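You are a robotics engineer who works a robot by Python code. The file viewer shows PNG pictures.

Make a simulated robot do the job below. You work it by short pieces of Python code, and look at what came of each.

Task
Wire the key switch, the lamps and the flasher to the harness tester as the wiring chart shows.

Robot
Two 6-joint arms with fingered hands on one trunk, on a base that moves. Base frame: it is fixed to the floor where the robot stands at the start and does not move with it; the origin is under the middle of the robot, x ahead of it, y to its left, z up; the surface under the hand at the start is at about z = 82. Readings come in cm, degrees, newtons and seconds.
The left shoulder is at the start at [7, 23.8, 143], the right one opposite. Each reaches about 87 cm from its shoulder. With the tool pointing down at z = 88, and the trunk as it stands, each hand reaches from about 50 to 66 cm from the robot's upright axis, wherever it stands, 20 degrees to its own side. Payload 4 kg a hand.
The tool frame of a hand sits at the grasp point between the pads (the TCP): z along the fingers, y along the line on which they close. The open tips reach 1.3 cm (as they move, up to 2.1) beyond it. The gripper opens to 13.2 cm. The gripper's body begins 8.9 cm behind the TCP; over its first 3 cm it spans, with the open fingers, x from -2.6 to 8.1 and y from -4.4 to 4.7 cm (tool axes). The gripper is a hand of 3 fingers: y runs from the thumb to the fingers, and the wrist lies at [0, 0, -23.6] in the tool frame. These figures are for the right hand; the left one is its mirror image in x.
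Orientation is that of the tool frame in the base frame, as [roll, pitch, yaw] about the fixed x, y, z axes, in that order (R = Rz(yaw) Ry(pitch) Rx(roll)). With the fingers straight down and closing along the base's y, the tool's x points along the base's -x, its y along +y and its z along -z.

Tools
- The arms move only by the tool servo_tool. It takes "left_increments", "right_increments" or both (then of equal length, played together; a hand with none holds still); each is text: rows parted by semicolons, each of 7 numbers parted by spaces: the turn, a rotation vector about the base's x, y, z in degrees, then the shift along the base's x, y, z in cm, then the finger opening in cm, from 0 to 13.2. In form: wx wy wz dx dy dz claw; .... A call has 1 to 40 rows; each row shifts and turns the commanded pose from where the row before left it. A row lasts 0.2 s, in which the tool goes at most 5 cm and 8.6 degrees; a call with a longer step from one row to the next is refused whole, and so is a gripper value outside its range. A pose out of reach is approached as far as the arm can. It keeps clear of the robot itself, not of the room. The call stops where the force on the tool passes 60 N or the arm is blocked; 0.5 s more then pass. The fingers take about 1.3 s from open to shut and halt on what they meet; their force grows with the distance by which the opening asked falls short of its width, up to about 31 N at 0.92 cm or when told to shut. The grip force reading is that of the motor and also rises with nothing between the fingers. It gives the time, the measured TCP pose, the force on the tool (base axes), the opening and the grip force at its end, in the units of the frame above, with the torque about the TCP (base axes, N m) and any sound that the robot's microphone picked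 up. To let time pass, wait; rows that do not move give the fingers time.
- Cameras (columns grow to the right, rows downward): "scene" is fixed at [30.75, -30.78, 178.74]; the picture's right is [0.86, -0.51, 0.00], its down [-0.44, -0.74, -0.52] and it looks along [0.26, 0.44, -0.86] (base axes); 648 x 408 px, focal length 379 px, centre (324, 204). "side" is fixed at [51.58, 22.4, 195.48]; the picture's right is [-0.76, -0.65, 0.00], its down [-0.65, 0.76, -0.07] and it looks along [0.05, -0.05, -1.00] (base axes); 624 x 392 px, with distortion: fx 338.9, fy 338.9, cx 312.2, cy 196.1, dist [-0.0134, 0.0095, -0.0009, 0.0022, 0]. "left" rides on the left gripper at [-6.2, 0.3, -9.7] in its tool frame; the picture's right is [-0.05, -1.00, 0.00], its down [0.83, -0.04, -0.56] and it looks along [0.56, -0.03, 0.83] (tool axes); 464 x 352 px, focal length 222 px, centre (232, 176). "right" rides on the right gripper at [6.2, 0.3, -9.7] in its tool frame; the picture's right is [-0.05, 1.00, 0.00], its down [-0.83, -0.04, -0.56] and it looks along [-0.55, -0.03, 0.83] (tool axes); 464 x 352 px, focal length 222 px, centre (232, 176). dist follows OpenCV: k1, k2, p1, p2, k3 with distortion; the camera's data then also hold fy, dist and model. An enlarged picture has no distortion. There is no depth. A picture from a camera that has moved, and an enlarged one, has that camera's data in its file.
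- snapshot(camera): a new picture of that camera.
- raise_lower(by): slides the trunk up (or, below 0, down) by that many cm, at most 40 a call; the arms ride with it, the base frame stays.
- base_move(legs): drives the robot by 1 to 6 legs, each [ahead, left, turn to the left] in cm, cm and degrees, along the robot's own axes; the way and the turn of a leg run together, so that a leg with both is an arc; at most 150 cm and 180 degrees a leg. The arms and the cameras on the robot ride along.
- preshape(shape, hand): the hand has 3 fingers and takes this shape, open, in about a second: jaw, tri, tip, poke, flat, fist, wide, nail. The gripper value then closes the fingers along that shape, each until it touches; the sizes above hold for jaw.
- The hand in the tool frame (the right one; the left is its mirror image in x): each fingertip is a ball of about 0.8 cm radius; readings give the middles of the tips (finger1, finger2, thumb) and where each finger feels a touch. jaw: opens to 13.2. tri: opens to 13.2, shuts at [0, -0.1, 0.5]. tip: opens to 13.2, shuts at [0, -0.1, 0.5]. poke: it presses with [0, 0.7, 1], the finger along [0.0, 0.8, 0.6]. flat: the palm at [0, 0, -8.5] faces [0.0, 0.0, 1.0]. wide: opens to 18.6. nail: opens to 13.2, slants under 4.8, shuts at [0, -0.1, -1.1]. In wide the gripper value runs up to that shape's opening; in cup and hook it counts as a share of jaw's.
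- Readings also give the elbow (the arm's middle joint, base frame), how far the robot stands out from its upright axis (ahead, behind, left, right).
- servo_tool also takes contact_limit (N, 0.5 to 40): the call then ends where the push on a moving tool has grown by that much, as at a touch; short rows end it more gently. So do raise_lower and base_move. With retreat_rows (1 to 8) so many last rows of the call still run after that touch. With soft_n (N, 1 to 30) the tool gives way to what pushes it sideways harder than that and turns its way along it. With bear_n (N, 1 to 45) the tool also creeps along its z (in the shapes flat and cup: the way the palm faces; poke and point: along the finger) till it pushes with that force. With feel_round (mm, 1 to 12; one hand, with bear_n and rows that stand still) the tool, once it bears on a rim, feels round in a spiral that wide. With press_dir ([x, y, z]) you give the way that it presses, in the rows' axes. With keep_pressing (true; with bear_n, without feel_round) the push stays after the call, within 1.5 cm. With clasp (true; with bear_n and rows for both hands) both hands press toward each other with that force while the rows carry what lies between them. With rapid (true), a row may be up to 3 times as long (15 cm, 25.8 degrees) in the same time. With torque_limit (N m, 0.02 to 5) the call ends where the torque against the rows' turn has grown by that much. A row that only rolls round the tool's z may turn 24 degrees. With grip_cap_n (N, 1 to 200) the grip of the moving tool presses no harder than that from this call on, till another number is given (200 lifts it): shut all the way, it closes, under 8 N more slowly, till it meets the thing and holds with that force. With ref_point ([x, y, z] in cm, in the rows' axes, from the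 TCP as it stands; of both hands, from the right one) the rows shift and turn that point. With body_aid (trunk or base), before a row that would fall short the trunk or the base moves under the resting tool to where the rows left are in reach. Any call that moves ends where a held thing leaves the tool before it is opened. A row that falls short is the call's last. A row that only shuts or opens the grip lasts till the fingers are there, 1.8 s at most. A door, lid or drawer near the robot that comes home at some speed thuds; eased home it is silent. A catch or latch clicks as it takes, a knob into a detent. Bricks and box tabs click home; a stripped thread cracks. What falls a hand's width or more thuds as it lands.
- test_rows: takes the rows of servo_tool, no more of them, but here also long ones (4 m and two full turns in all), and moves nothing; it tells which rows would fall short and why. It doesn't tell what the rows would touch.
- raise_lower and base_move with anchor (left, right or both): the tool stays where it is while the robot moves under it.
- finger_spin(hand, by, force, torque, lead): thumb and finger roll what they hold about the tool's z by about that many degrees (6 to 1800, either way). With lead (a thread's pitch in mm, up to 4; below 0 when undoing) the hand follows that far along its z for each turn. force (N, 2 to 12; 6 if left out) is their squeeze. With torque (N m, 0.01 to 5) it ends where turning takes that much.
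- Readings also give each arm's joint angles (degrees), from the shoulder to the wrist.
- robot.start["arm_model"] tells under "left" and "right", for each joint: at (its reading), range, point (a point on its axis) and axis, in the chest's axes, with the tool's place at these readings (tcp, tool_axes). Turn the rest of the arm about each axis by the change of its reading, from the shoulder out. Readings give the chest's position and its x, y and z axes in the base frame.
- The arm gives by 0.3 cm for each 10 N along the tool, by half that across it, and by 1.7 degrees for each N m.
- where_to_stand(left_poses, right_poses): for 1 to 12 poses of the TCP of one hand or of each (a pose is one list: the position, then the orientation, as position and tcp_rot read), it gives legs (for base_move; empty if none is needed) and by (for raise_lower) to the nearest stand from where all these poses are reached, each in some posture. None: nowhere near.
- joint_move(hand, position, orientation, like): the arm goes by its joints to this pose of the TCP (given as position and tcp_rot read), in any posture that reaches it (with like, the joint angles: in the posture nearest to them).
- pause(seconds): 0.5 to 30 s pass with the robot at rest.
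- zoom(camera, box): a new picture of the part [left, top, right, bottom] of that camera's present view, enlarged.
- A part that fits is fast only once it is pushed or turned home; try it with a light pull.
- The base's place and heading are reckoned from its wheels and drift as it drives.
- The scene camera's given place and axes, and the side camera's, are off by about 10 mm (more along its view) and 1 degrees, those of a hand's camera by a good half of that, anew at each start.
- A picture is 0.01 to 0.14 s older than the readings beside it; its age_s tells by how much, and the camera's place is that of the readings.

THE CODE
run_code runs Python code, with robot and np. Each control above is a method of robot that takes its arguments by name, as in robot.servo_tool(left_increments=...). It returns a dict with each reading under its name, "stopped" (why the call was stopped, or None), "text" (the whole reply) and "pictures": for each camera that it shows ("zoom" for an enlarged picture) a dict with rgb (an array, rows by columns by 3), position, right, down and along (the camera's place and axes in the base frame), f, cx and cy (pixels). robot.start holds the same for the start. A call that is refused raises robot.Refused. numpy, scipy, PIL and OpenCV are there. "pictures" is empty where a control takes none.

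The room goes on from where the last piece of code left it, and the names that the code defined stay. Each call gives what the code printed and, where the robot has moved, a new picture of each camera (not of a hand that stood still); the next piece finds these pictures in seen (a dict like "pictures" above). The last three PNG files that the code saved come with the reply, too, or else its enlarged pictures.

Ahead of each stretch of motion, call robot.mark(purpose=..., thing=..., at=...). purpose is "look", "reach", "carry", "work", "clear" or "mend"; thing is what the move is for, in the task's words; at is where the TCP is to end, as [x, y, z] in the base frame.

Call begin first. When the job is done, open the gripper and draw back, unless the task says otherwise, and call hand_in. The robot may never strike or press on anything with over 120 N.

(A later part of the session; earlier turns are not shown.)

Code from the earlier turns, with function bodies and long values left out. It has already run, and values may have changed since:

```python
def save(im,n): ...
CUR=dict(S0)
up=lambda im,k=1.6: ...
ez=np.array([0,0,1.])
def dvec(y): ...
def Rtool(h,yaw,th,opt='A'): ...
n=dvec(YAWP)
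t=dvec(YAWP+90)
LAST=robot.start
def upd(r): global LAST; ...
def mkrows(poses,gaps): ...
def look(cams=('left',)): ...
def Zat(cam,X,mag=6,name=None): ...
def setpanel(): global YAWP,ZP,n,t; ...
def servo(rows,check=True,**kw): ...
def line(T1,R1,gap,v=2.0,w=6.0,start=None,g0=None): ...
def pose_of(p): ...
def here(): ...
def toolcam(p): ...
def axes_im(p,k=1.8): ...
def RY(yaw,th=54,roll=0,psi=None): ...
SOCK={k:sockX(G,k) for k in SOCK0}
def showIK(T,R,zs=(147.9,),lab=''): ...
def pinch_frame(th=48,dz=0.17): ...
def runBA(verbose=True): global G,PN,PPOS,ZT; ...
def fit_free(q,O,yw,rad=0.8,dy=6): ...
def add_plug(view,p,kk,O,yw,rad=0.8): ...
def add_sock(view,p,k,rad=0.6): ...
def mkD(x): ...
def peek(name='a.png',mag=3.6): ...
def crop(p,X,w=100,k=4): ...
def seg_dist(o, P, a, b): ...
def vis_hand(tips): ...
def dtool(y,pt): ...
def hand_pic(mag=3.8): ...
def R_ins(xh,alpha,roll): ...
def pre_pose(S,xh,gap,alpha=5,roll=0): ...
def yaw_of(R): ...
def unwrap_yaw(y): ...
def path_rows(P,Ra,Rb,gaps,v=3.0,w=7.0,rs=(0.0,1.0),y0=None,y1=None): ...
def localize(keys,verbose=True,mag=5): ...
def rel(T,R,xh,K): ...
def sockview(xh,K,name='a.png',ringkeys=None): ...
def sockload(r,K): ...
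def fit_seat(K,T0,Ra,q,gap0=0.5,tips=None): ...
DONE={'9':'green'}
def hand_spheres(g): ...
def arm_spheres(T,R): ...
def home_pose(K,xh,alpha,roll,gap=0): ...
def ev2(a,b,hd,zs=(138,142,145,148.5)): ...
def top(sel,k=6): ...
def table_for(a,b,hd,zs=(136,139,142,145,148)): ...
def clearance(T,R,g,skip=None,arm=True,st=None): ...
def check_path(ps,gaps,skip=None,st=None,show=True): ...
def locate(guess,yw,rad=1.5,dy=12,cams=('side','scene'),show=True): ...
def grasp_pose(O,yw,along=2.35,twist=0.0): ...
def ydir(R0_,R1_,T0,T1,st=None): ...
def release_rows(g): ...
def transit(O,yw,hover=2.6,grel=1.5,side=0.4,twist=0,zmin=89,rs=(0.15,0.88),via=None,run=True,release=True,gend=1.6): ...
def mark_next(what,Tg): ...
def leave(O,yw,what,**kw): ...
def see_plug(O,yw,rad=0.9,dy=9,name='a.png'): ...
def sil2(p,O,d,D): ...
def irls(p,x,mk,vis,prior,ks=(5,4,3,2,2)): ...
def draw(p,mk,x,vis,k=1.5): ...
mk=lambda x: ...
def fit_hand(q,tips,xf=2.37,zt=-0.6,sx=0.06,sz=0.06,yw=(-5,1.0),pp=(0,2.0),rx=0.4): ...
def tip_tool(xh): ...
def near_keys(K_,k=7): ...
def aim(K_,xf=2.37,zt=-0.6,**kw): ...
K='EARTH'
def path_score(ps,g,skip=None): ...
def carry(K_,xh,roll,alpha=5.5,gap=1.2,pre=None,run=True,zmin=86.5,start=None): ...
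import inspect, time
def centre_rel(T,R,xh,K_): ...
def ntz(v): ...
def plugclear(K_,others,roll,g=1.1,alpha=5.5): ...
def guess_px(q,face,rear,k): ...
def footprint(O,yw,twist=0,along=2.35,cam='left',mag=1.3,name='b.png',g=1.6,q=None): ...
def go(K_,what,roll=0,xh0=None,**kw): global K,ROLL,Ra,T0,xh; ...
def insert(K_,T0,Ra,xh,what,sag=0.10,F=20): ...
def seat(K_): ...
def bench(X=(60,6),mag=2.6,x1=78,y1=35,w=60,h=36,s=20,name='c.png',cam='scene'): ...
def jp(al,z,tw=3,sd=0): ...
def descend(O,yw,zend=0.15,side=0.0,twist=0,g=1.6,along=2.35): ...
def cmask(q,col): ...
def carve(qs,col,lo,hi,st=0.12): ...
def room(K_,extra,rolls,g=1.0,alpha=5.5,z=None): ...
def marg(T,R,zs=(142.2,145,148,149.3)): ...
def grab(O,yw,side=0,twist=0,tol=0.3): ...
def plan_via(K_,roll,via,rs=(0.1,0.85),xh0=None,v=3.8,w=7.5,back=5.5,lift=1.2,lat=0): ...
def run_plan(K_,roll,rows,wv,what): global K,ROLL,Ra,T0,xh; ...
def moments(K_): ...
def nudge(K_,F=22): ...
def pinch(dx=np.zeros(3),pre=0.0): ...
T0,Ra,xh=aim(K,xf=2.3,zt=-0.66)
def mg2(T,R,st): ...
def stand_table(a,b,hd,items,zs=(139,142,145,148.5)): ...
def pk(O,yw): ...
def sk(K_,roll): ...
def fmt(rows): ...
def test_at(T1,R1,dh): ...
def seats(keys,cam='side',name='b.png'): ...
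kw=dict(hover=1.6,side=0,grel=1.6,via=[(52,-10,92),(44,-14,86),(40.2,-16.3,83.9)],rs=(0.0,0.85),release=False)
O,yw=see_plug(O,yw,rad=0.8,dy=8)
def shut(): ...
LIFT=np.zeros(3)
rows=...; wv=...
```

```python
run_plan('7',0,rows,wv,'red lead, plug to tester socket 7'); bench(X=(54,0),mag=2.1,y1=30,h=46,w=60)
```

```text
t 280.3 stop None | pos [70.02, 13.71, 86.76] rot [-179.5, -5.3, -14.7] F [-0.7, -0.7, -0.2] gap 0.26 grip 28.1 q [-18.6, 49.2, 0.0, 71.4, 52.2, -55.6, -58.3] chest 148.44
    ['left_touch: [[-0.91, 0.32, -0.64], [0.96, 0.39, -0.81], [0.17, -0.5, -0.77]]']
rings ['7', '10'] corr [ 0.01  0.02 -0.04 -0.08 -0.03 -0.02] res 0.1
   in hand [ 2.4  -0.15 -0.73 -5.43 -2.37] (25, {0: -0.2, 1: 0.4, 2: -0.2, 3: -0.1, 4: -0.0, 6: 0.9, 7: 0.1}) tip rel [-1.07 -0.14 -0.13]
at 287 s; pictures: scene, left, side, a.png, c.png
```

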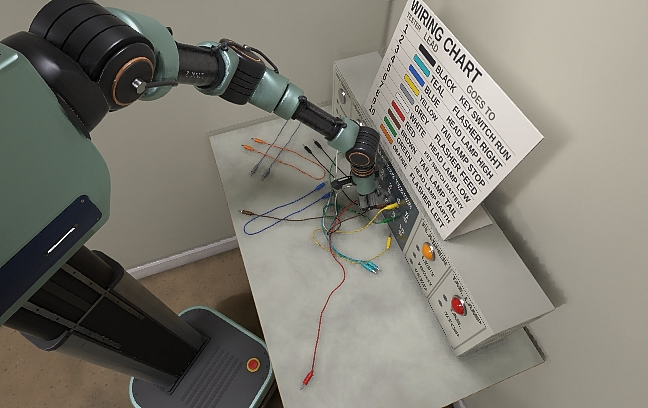

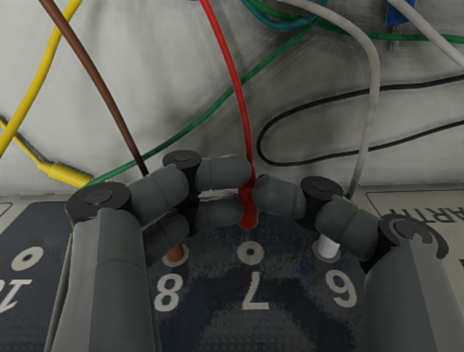

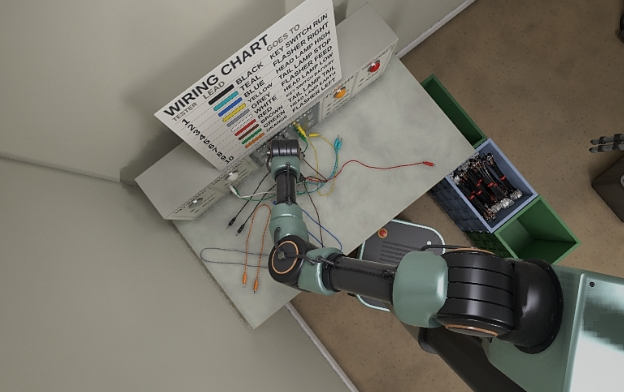

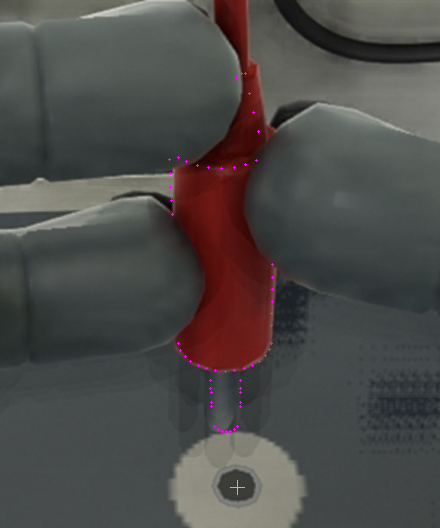

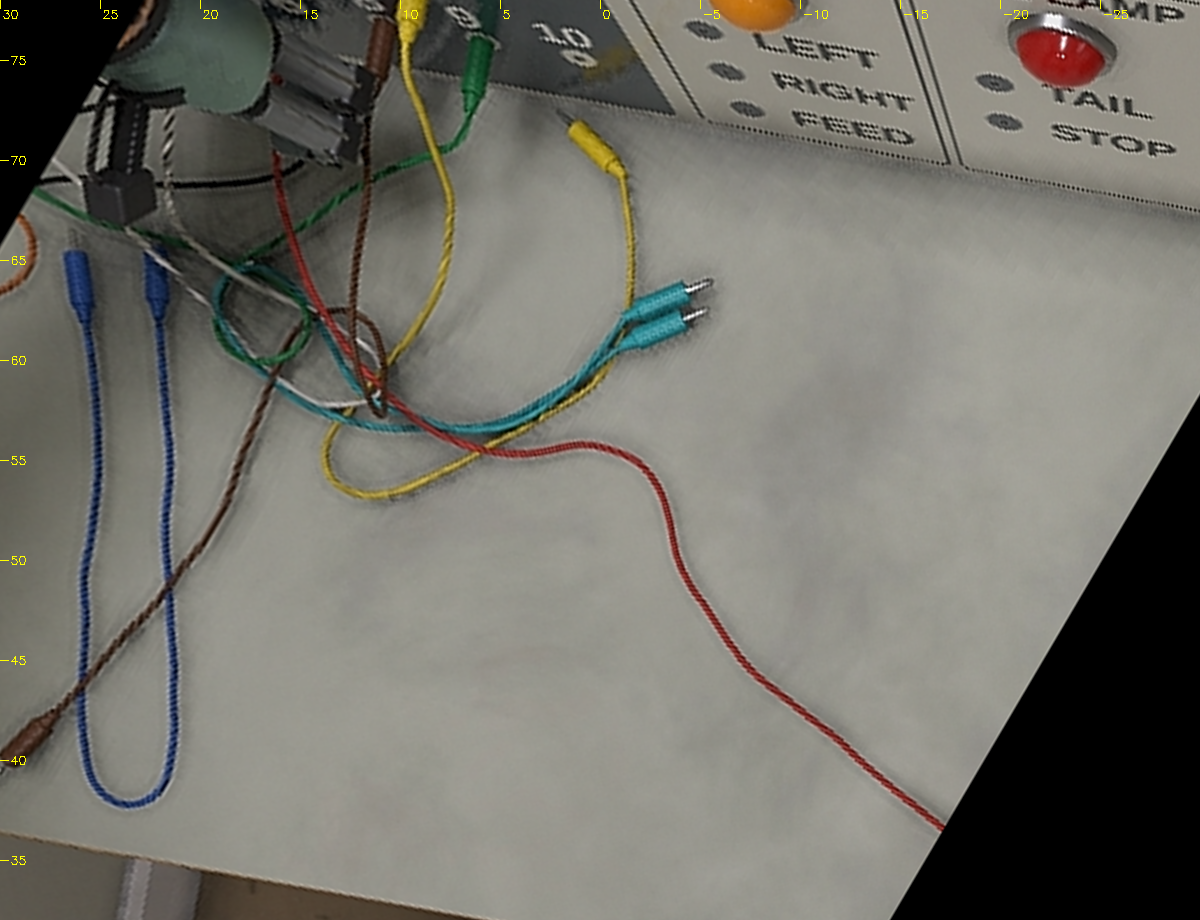

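```python
ok=insert(K,T0,Ra,xh,'red lead, plug into tester socket 7',sag=0.3,F=22); print(ok)
if not ok and LAST['left_force'][0]<-12: ok=nudge(K); print(ok)
if ok: DONE[K]='red'
look(('scene','side')); a=Zat('scene',np.array([58,8,83]),6); save(up(a['rgb'],1.8),'a.png'); b=Zat('side',np.array([60,2,83]),6); save(up(b['rgb'],1.8),'b.png')
```

```text
tip [-1.07 -0.14 -0.13] centre [-4.85 -0.22 -0.64] lateral after entry [0.   0.07 0.8 ]
t 289.0 stop stopped in row 3 (left hand): the force on the tool changed by as much as was asked; the commanded pose now lies on the row's line, as far along as the tool got | pos [71.55, 13.52, 87.02] rot [-179.5, -5.3, -14.7] F [-1.4, 0.2, -0.9] gap 0.22 grip 27.8 q [-16.0, 49.1, 0.0, 68.3, 52.9, -56.1, -60.9] chest 148.44
    ['left_touch: [[-0.83, 0.26, -0.58], [1.01, 0.5, -0.85], [0.16, -0.5, -0.86]]', "stopped in row 3 (left hand): the force on the tool changed by as much as was asked; the commanded pose now lies on the row's line, as far along as the tool got"]
   load n,t,z [-1.4 -0.1 -0.9]  moment at socket n,t,z [-0.04 -0.01  0.01]
   depth 0.47 moved t,z 0.09 0.26
t 291.3 stop None | pos [72.73, 13.38, 87.24] rot [-179.4, -4.8, -14.4] F [-14.1, 2.0, -3.0] gap 0.0 grip 27.8 q [-12.0, 48.7, 0.0, 63.9, 53.6, -57.8, -64.4] chest 148.41
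    ['left_touch: [[-0.87, 0.31, -0.61], [1.17, 0.5, -0.62], [0.18, -0.49, -0.62]]', 'heard: snap']
   load n,t,z [-14.2  -0.5  -3. ]  moment at socket n,t,z [-0.03  0.04  0.11]
   depth 1.65 moved t,z 0.16 0.48
True
at 294 s; pictures: scene, left, side, a.png, b.png
```

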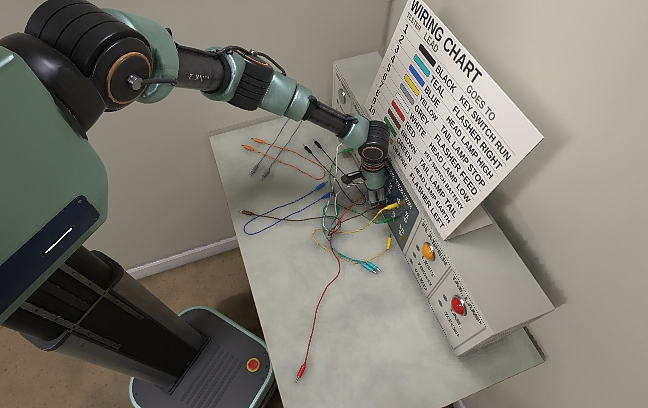

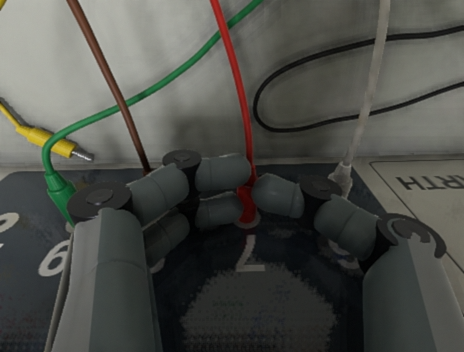

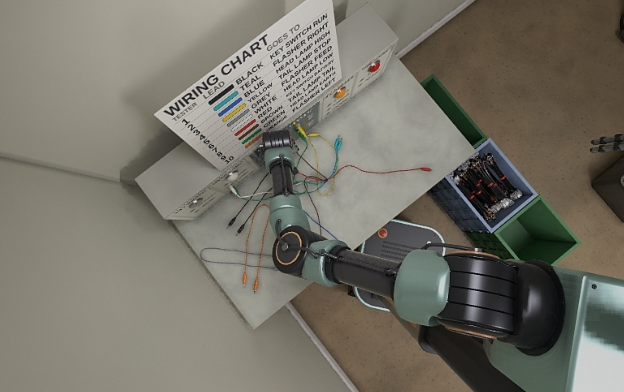

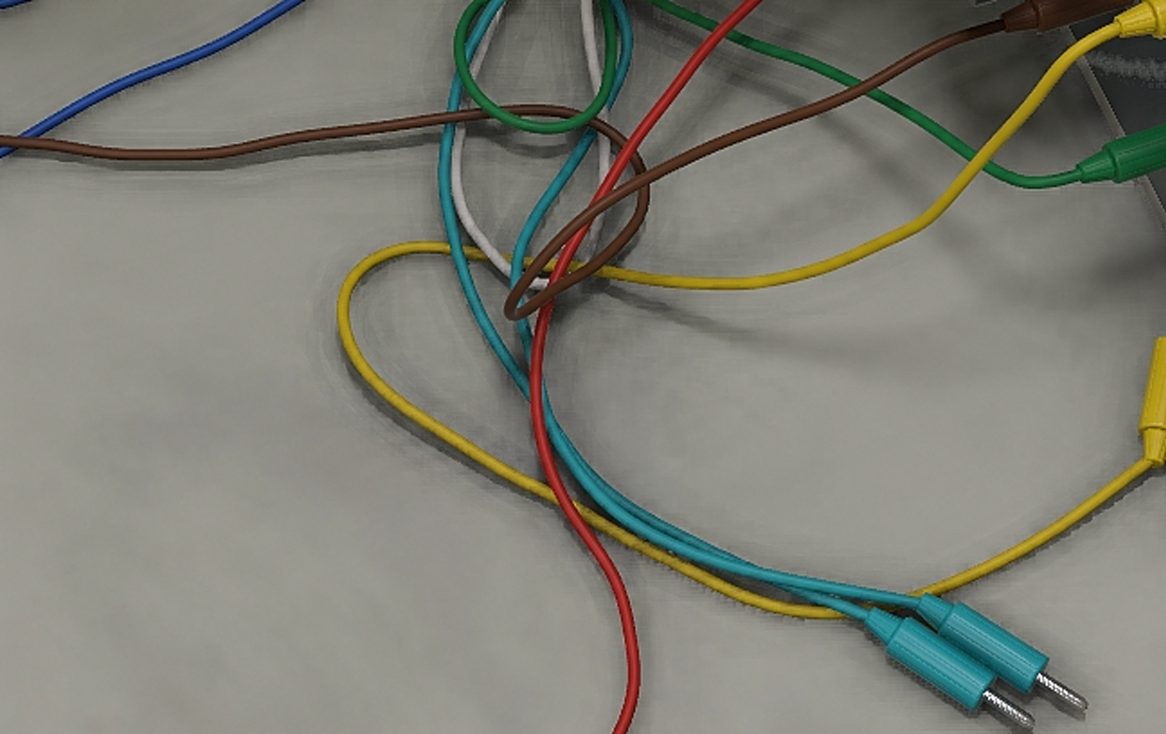

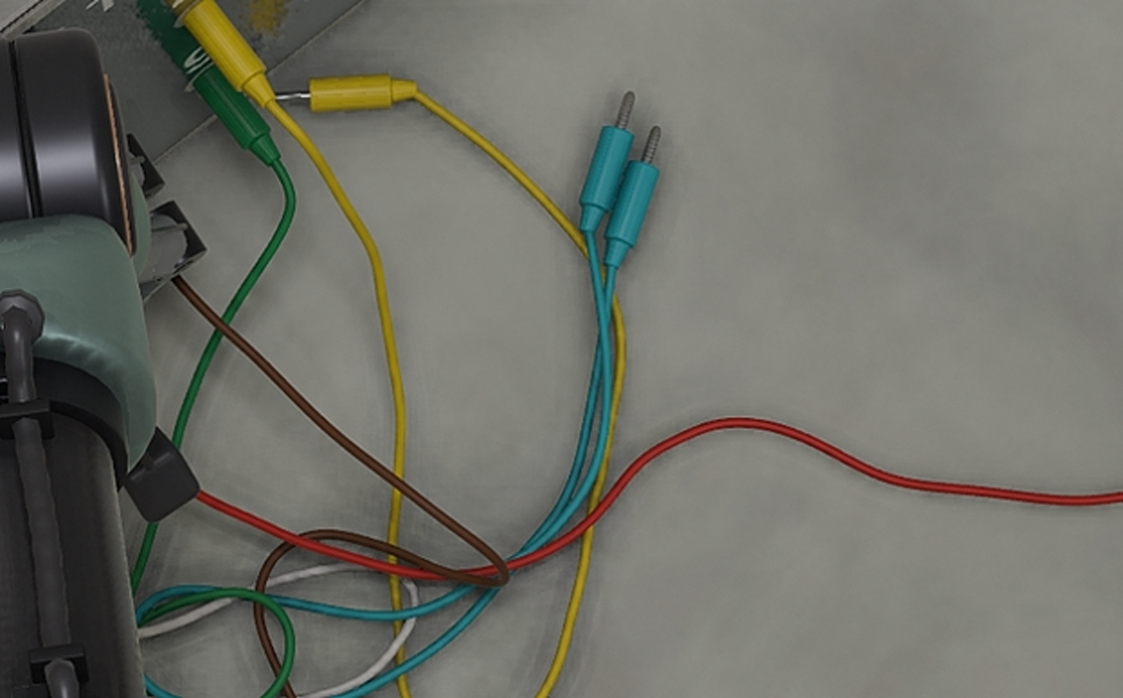

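```python
ga=guess_px(b,(617,130),(595,205),1.8); gb=guess_px(b,(644,166),(622,242),1.8); print(ga,gb)
TA=locate(*ga,rad=0.3,dy=5,show=False); TB=locate(*gb,rad=0.3,dy=5,show=False)
O,yw=TB; d=dvec(yw); l=dvec(yw+90); print('a in b frame',(TA[0]-O)@d,(TA[0]-O)@l,TA[1]-yw)
Tg=O+2.75*d+(0.1-2.1)*l
kw=dict(hover=5.0,side=0,grel=1.0,gend=4.0,via=[(62,12,92.5),(58.5,3,93),(59.5,-5,89.5)],rs=(0.3,0.9))
leave(Tg+2.35*d,yw,'teal lead, part the two plugs',**kw)
r=upd(robot.preshape(shape='jaw',hand='left'))
r=servo([[0,0,0,0,0,0,2.4],[0,0,0,0,0,-0.8,2.4],[0,0,0,0,0,-0.7,2.4]]); print(r['left_fingertips']); time.sleep(0.4)
TA=see_plug(*TA,rad=0.4,dy=5,name='b.png'); TB=see_plug(*TB,rad=0.4,dy=5)
```

```text
(array([63.4 , -4.61, 82.49]), 295.09834139888966) (array([61.98, -4.3 , 82.49]), 295.25450528250923)
   locate side [63.38 -4.58 82.49] 293.0 5.3 0.37
   locate scene [63.37 -4.6  82.49] 294.4 5.5 0.36
   locate side [62.   -4.29 82.49] 293.0 4.8 0.22
   locate scene [61.94 -4.34 82.49] 290.6 5.9 0.44
a in b frame 0.7453838526479348 1.2490473774533395 3.755482287325549
   path 14 rows {'panel': 1.0, 'chart': 1.3, 'wall': 18.0, 'table': 5.0, 'lamp': 4.4, 'plugs': -0.2, 'ik': 22.8, 'jump': 11}
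   path 14 rows {'panel': 1.0, 'chart': 1.3, 'wall': 18.0, 'table': 5.0, 'lamp': 4.4, 'plugs': -0.2, 'ik': 22.8, 'jump': 11}
t 307.5 stop None | pos [60.85, -7.86, 86.97] rot [-180.0, -0.7, -69.8] F [0.5, 0.4, 0.2] gap 3.99 grip 0.1 q [5.8, 22.7, 0.0, 72.0, 23.3, -78.4, -106.3] chest 148.51
t 312.6 stop None | pos [60.95, -7.76, 85.28] rot [180.0, -0.7, -69.8] F [0.2, -0.1, 0.4] gap 2.4 grip 0.1 q [6.8, 21.7, 0.0, 68.1, 22.5, -75.5, -107.5] chest 148.51
[[-1.23, 1.96, 0.44], [1.15, 2.03, 0.47], [0.03, -2.12, 0.46]]
   seen [63.49 -4.43 82.49] 293.6 5.3 0.4 in tool [-2.32 -3.48  2.96] TCP z cam/read 85.47 85.28
   seen [62.08 -4.13 82.49] 292.8 5.8 0.6 in tool [-3.09 -2.26  2.96] TCP z cam/read 85.47 85.28
at 316 s; pictures: scene, left, side, b.png, a.png
```

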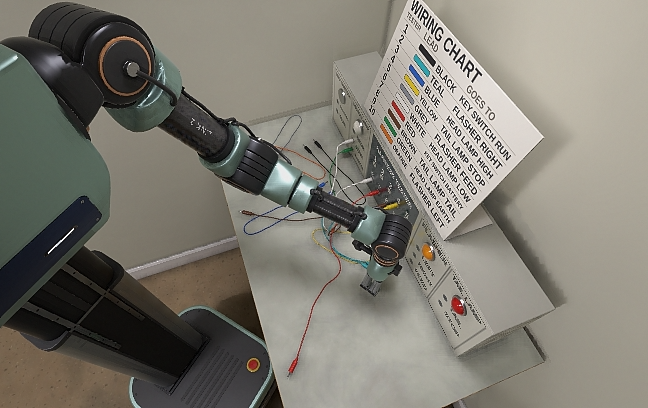

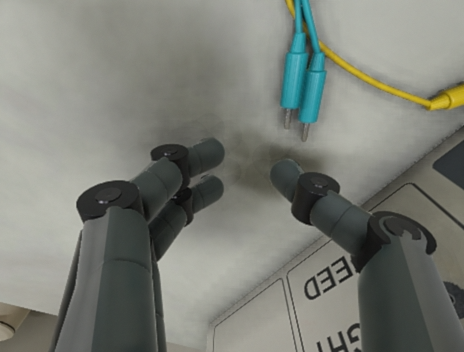

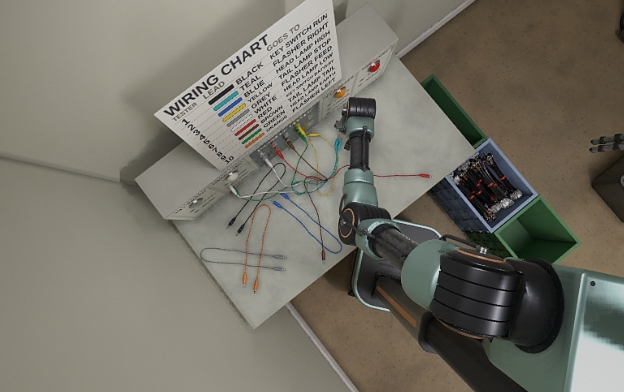

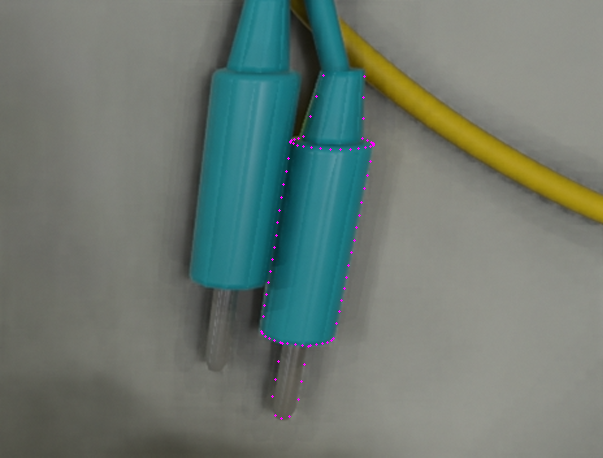

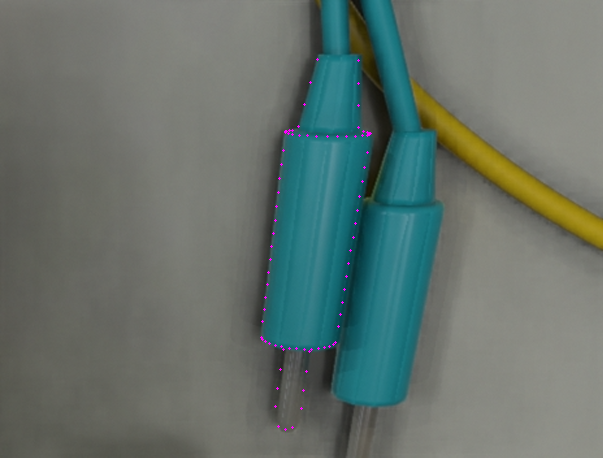

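```python
O,yw=TB; d=dvec(yw); l=dvec(yw+90); T,R=here(); T[2]=85.38; Rj=Rtool('left',yw+2,0)
def thumb_at(u,v,z,g=2.4): P=O+u*d+(v-(g/2+0.92))*l; P[2]=z; return P,Rj
pts=[(2.95,0.1,84.5,2.4),(2.9,0.15,83.8,2.4),(2.75,0.45,83.56,2.4),(2.45,1.1,83.55,2.4),(2.05,1.8,83.55,2.4),(1.6,2.35,83.55,2.4),(1.0,2.15,83.55,2.3),(0.35,1.7,83.55,1.9),(-0.2,1.55,83.53,1.5),(-0.55,1.55,83.52,1.3),(-0.55,1.55,83.52,1.3)]
robot.mark(purpose='reach',thing='teal lead, first plug, parted from its twin',at=[round(float(v),1) for v in thumb_at(*pts[-1])[0]])
r=servo(mkrows([(T,R)]+[thumb_at(*p_) for p_ in pts],[p_[3] for p_ in pts])); print(r.get('left_touch')); time.sleep(0.3)
O2,y2=see_plug(O,yw,rad=0.8,dy=14)
```

```text
t 321.0 stop None | pos [61.71, -3.63, 83.61] rot [179.7, -0.3, -65.4] F [0.1, -0.4, -0.1] gap 1.34 grip 0.1 q [3.2, 25.1, 0.0, 66.4, 26.8, -71.6, -105.2] chest 148.51
None
   seen [62.06 -4.3  82.49] 289.3 5.7 0.73 in tool [0.6  0.16 1.1 ] TCP z cam/read 83.58 83.61
at 322 s; pictures: scene, left, side, a.png
```

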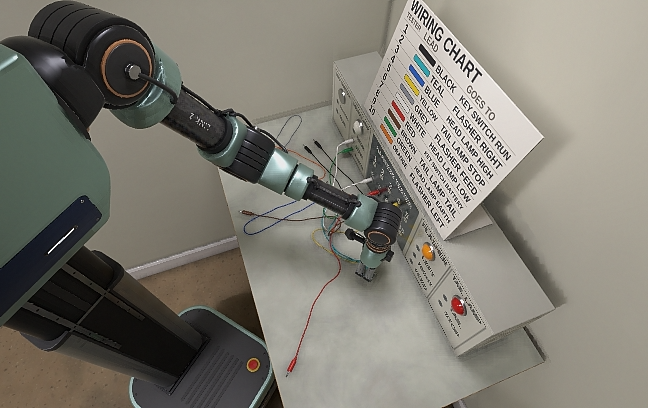

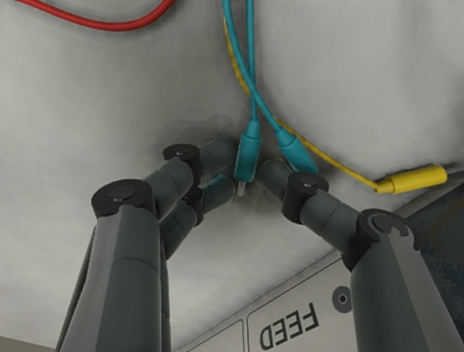

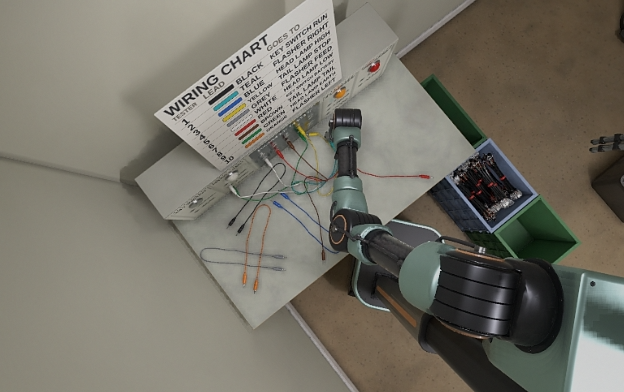

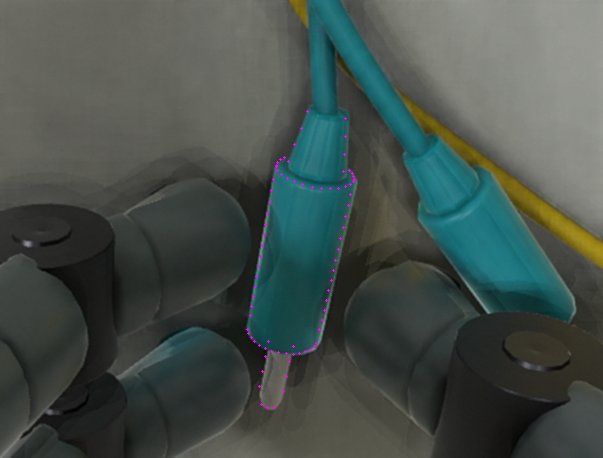

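```python
T,R=here()
r=servo([[0,0,0,0,0,-0.1,1.3],[0,0,0,0,0,0,0]],grip_cap_n=4); print(r['left_fingertips'],r.get('left_touch'))
assert sum(x is not None for x in r['left_touch'])>=2 and r['left_gripper_force']>2
T[2]=83.5; Te=np.array([58.4,-9.6,83.5])
robot.mark(purpose='carry',thing='teal lead, first plug, to free bench',at=[58.4,-9.6,83.5])
rows,ps=path_rows([T,T+[-0.6,-2,0.03],Te+[0.6,1.0,0.03],Te],R,Rtool('left',-84,0),0,v=1.5,w=5,y0=-65.4,y1=-84)
r=servo(rows); print(r['left_fingertips'],r.get('left_touch')); look()
```

```text
t 322.7 stop None | pos [61.68, -3.69, 83.37] rot [179.7, -0.2, -65.4] F [0.1, 0.4, 1.3] gap 0.45 grip 4.4 q [3.3, 25.0, 0.0, 66.1, 26.8, -71.5, -105.3] chest 148.51
    ['left_touch: [[-1.07, 0.44, 0.69], [0.99, 0.33, 0.78], [-0.1, -0.52, 0.69]]']
[[-1.17, 0.97, 0.51], [1.22, 0.92, 0.49], [0.01, -1.07, 0.38]] [[-1.07, 0.44, 0.69], [0.99, 0.33, 0.78], [-0.1, -0.52, 0.69]]
t 325.2 stop None | pos [58.21, -9.61, 83.64] rot [-179.5, 0.0, -83.9] F [0.7, 0.4, 4.2] gap 0.31 grip 4.3 q [7.8, 17.0, 0.0, 65.8, 17.2, -74.2, -120.4] chest 148.46
    ['left_touch: [[-0.97, 0.31, 0.78], [1.22, 0.43, 1.03], [-0.03, -0.41, 0.81]]']
[[-1.16, 0.93, 0.63], [1.21, 0.8, 0.39], [0.05, -1.02, 0.46]] [[-0.97, 0.31, 0.78], [1.22, 0.43, 1.03], [-0.03, -0.41, 0.81]]
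at 326 s; pictures: scene, left, side
```

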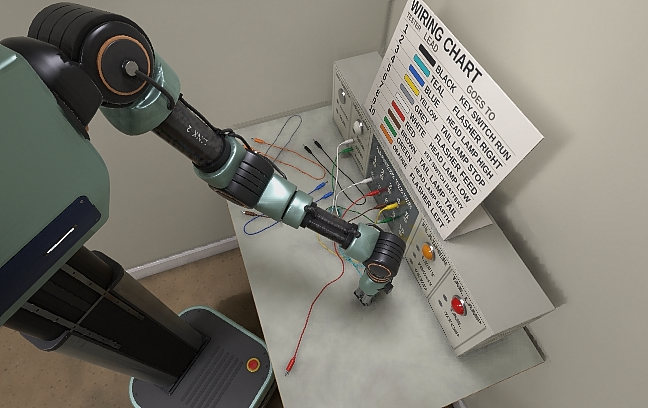

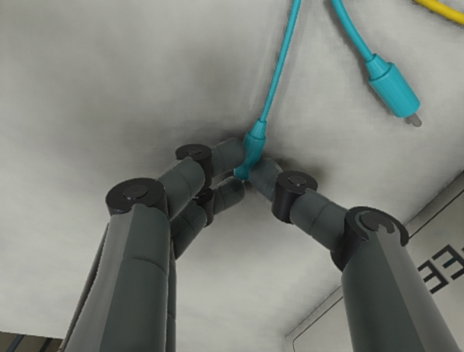

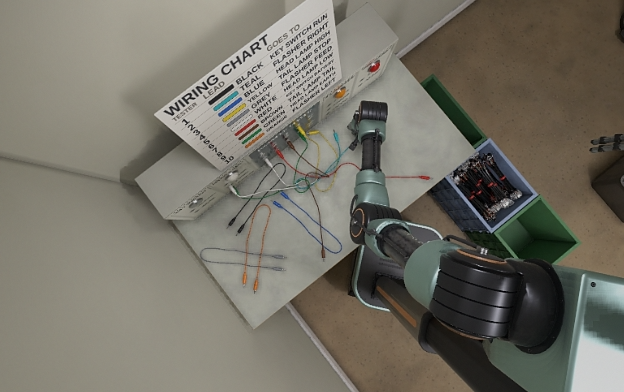

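```python
p=CUR['left']; ga=guess_px(p,(408,111),(380,78),1); print(ga)
TA=see_plug(*ga,rad=0.6,dy=10); look(('side','scene')); q=Zat('side',TA[0],6)
save(np.hstack([footprint(*TA,tw,2.35,q=q,name=None) for tw in (0,-15)]),'b.png'); save(up(q['rgb'],1.6),'c.png')
```

```text
(array([65.58, -5.15, 82.49]), 330.87519382883784)
   seen [65.48 -5.09 82.49] 327.9 5.3 0.49 in tool [-3.64 -7.59  1.22] TCP z cam/read 83.66 83.64
at 327 s; pictures: a.png, b.png, c.png
```

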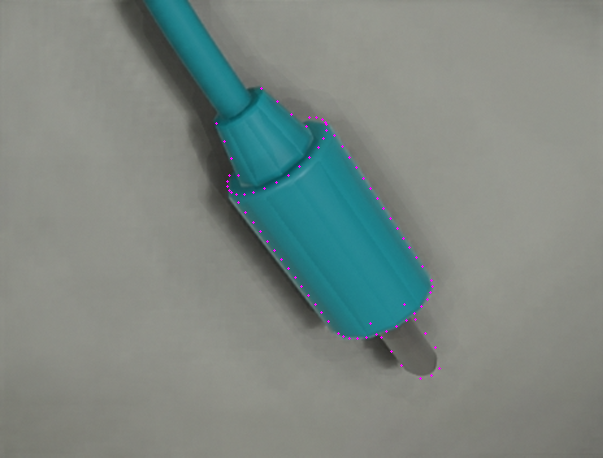

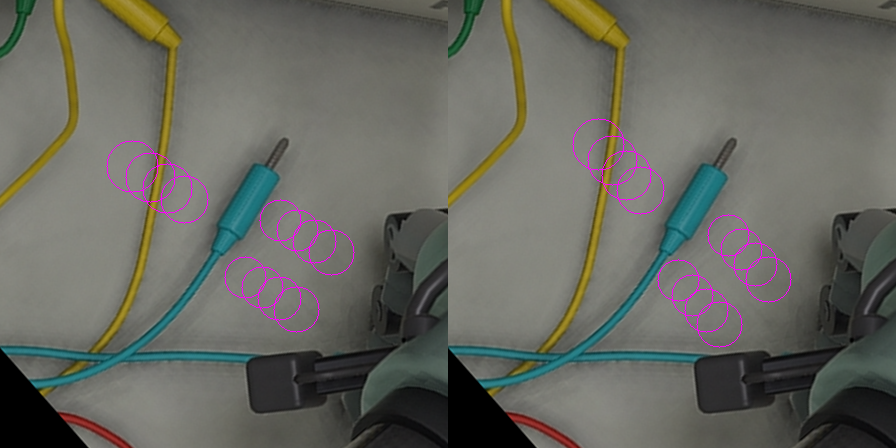

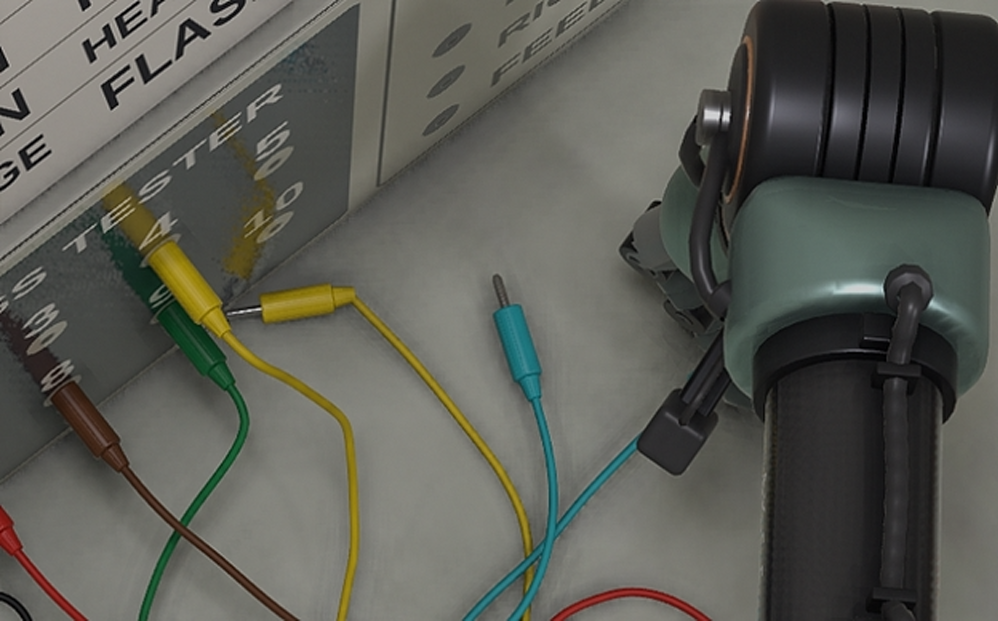

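```python
O,yw=TA; T,R=here(); Tg,Rg_=grasp_pose(O,yw,twist=-12)
robot.mark(purpose='reach',thing='teal lead, second plug',at=[round(float(v),1) for v in Tg])
Th=Tg+4.0*ez
rows,ps=path_rows([T+0.15*ez,T+1.4*ez,0.5*(T+Th)+1.2*ez,Th],R,Rg_,lambda u:2.0+4*u,v=2.0,w=8,rs=(0.2,1),y0=-83.9,y1=yw-360-12); check_path(ps,[6]*len(rows))
r=servo([[0,0,0,0,0,0.15,2.0]]+rows)
r=upd(robot.preshape(shape='nail',hand='left'))
r=servo([[0,0,0,0,0,0,1.6],[0,0,0,0,0,-0.8,1.6],[0,0,0,0,0,-0.8,1.6]]); time.sleep(0.3)
O,yw=see_plug(O,yw,rad=1.2,dy=14); footprint(O,yw,-12,q=CUR['left']);
```

```text
path 9 rows {'panel': 3.5, 'chart': 4.0, 'wall': 36.4, 'table': 2.6, 'lamp': 5.2, 'plugs': 2.6, 'ik': 38.2, 'jump': 6}
t 329.6 stop None | pos [63.35, -3.76, 85.57] rot [180.0, 0.0, -44.2] F [0.3, 0.6, -0.7] gap 5.91 grip 0.0 q [4.1, 27.3, 0.0, 68.0, 28.4, -74.4, -83.9] chest 148.52
t 333.8 stop None | pos [63.37, -3.87, 83.93] rot [179.9, 0.0, -44.2] F [0.1, 0.5, -0.4] gap 1.71 grip 0.1 q [5.7, 25.9, 0.0, 63.3, 27.3, -71.6, -85.7] chest 148.52
   seen [65.44 -5.3  82.49] 326.2 5.4 0.23 in tool [ 2.45 -0.36  1.48] TCP z cam/read 83.97 83.93
at 334 s; pictures: scene, left, side, a.png, b.png
```

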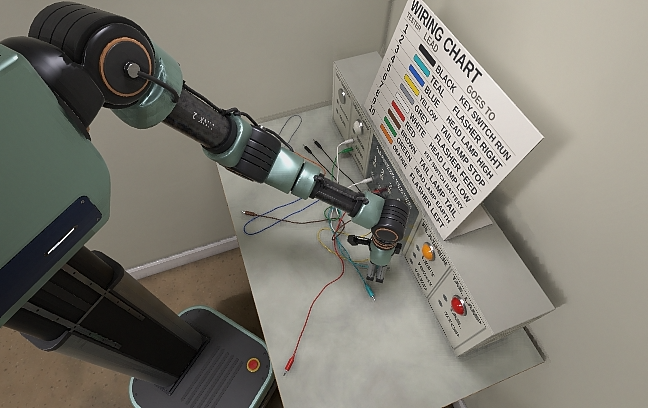

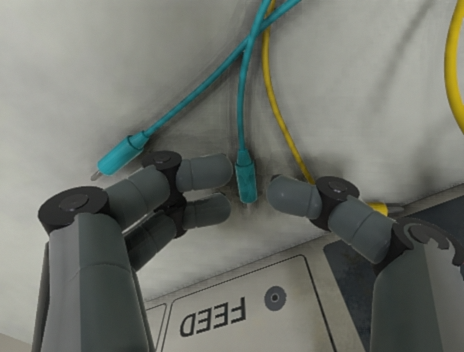

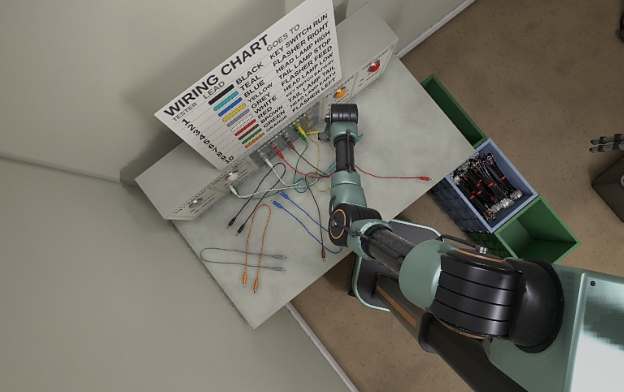

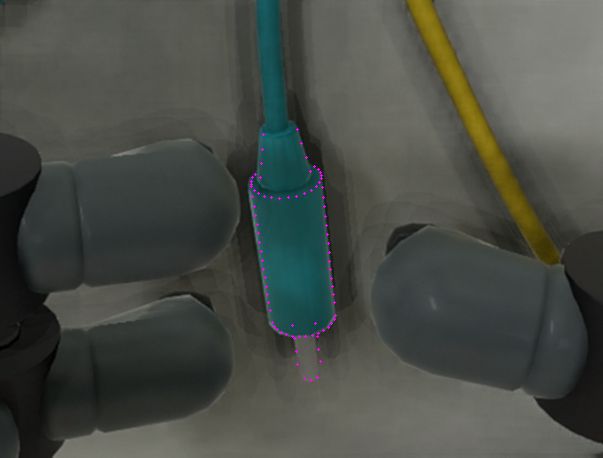

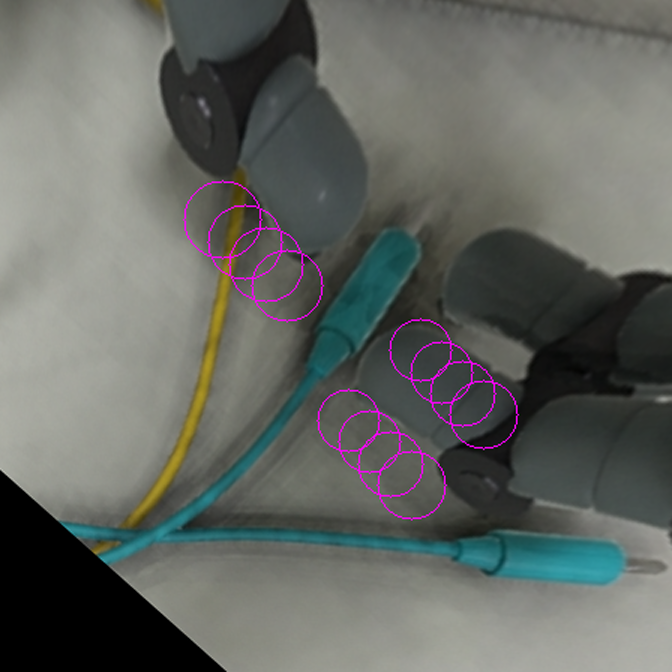

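```python
import inspect
print(here(),O,yw)
```

```text
(array([63.43, -3.85, 83.97]), array([[ 0.72, -0.7 , -0.  ],
       [-0.7 , -0.72,  0.  ],
       [-0.  ,  0.  , -1.  ]])) [65.44 -5.3  82.49] 326.2241654925679
at 334 s; pictures: none, as the robot has not moved
```

```python
print({k:v.round(1) for k,v in SOCK.items()}, n,t)
look()
save(up(CUR['scene']['rgb'],2),'a.png'); save(up(CUR['side']['rgb'],2),'b.png'); save(up(CUR['left']['rgb'],2),'c.png')
```

```text
{'1': array([75.8, 17.3, 94.9]), '2': array([75. , 12.8, 94.9]), '3': array([74.2,  8.2, 94.9]), '4': array([73.4,  3.7, 94.9]), '5': array([72.5, -0.8, 94.9]), '6': array([75.8, 17.3, 87.9]), '7': array([75. , 12.8, 87.9]), '8': array([74.2,  8.2, 87.9]), '9': array([73.4,  3.7, 87.9]), '10': array([72.5, -0.8, 87.9]), 'BATT': array([80.7, 44.2, 93.4]), 'RUN': array([80.7, 44.2, 89.4]), 'HIGH': array([78.4, 31.3, 93.4]), 'LOW': array([78.4, 31.3, 89.4]), 'EARTH': array([78.4, 31.3, 85.4]), 'LEFT': array([71.2, -8.1, 93.4]), 'RIGHT': array([71.2, -8.1, 89.4]), 'FEED': array([71.2, -8.1, 85.4]), 'TAIL': array([ 68.9, -21. ,  93.4]), 'STOP': array([ 68.9, -21. ,  89.4])} [ 0.98 -0.18  0.  ] [0.18 0.98 0.  ]
at 334 s; pictures: a.png, b.png, c.png
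```

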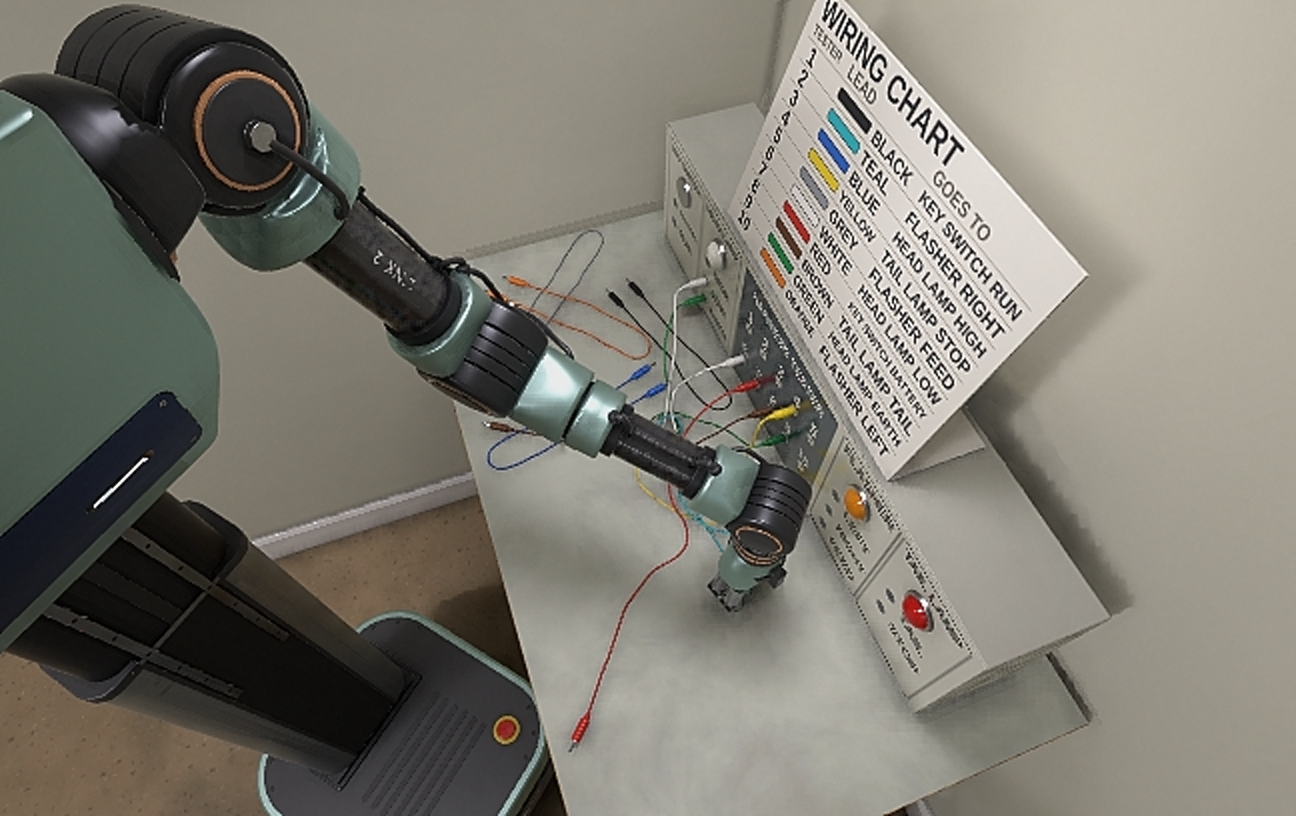

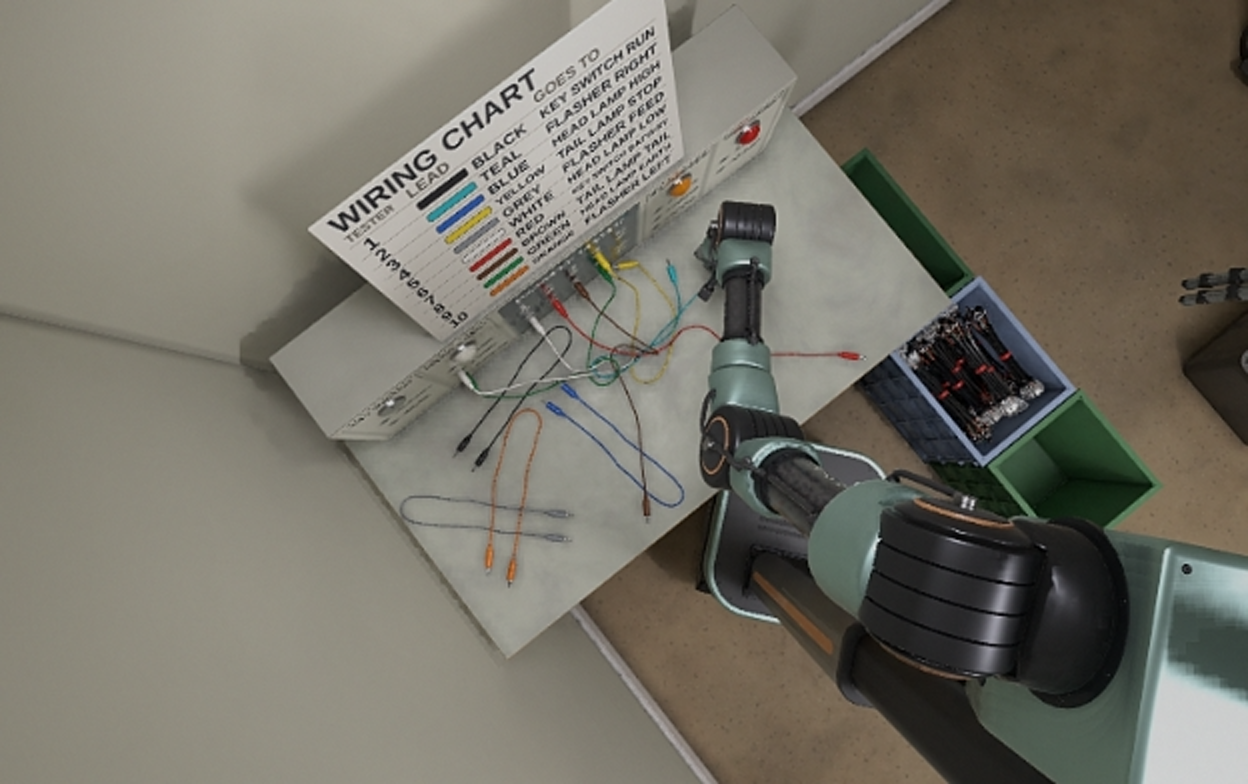

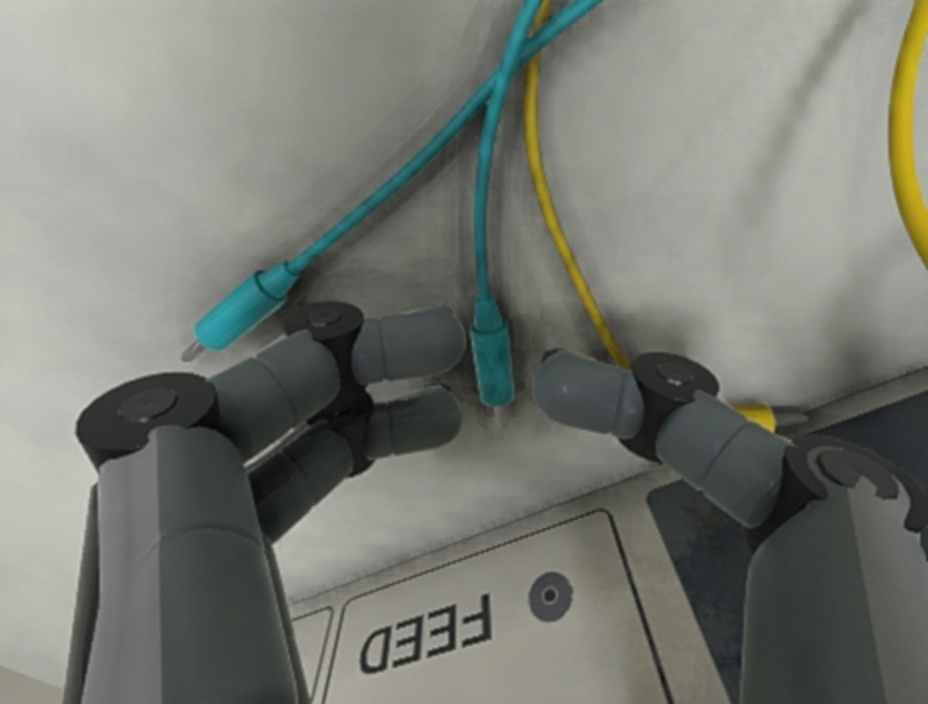

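```python
print(LIFT)
robot.mark(purpose='reach',thing='teal lead plug',at=[round(float(v),1) for v in grasp_pose(O,yw,twist=-12)[0]])
ok=grab(O,yw,twist=-12); print(ok)
```

```text
[0. 0. 0.]
t 335.1 stop None | pos [63.55, -3.88, 81.73] rot [179.9, 0.1, -45.6] F [0.2, -0.9, 0.7] gap 1.71 grip 0.0 q [8.7, 24.1, 0.0, 55.8, 26.0, -67.5, -89.5] chest 148.52
   seen [65.36 -5.33 82.49] 326.1 5.9 0.22 in tool [ 2.14 -0.48 -0.83] TCP z cam/read 81.66 81.73
t 336.2 stop None | pos [63.41, -3.89, 81.63] rot [-180.0, 0.0, -45.6] F [0.4, 0.6, 4.8] gap 1.71 grip 0.1 q [8.6, 24.0, 0.0, 55.8, 25.9, -67.3, -89.5] chest 148.55
    ['left_touch: [[-1.01, 1.67, -0.3], [1.17, 1.56, -0.39], [-0.04, -1.71, -0.32]]']
t 337.9 stop None | pos [63.12, -3.91, 83.9] rot [179.9, 0.1, -45.6] F [1.1, -0.1, 0.1] gap 0.24 grip 28.0 q [5.6, 25.8, 0.0, 63.7, 27.1, -72.0, -86.8] chest 148.48
    ['left_touch: [[-1.04, 0.27, -0.74], [1.09, 0.39, -1.05], [-0.02, -0.46, -0.9]]']
   tips [[-1.22, 0.77, -1.11], [1.16, 0.88, -1.13], [0.06, -1.1, -1.2]]
True
at 338 s; pictures: scene, left, side, a.png
```

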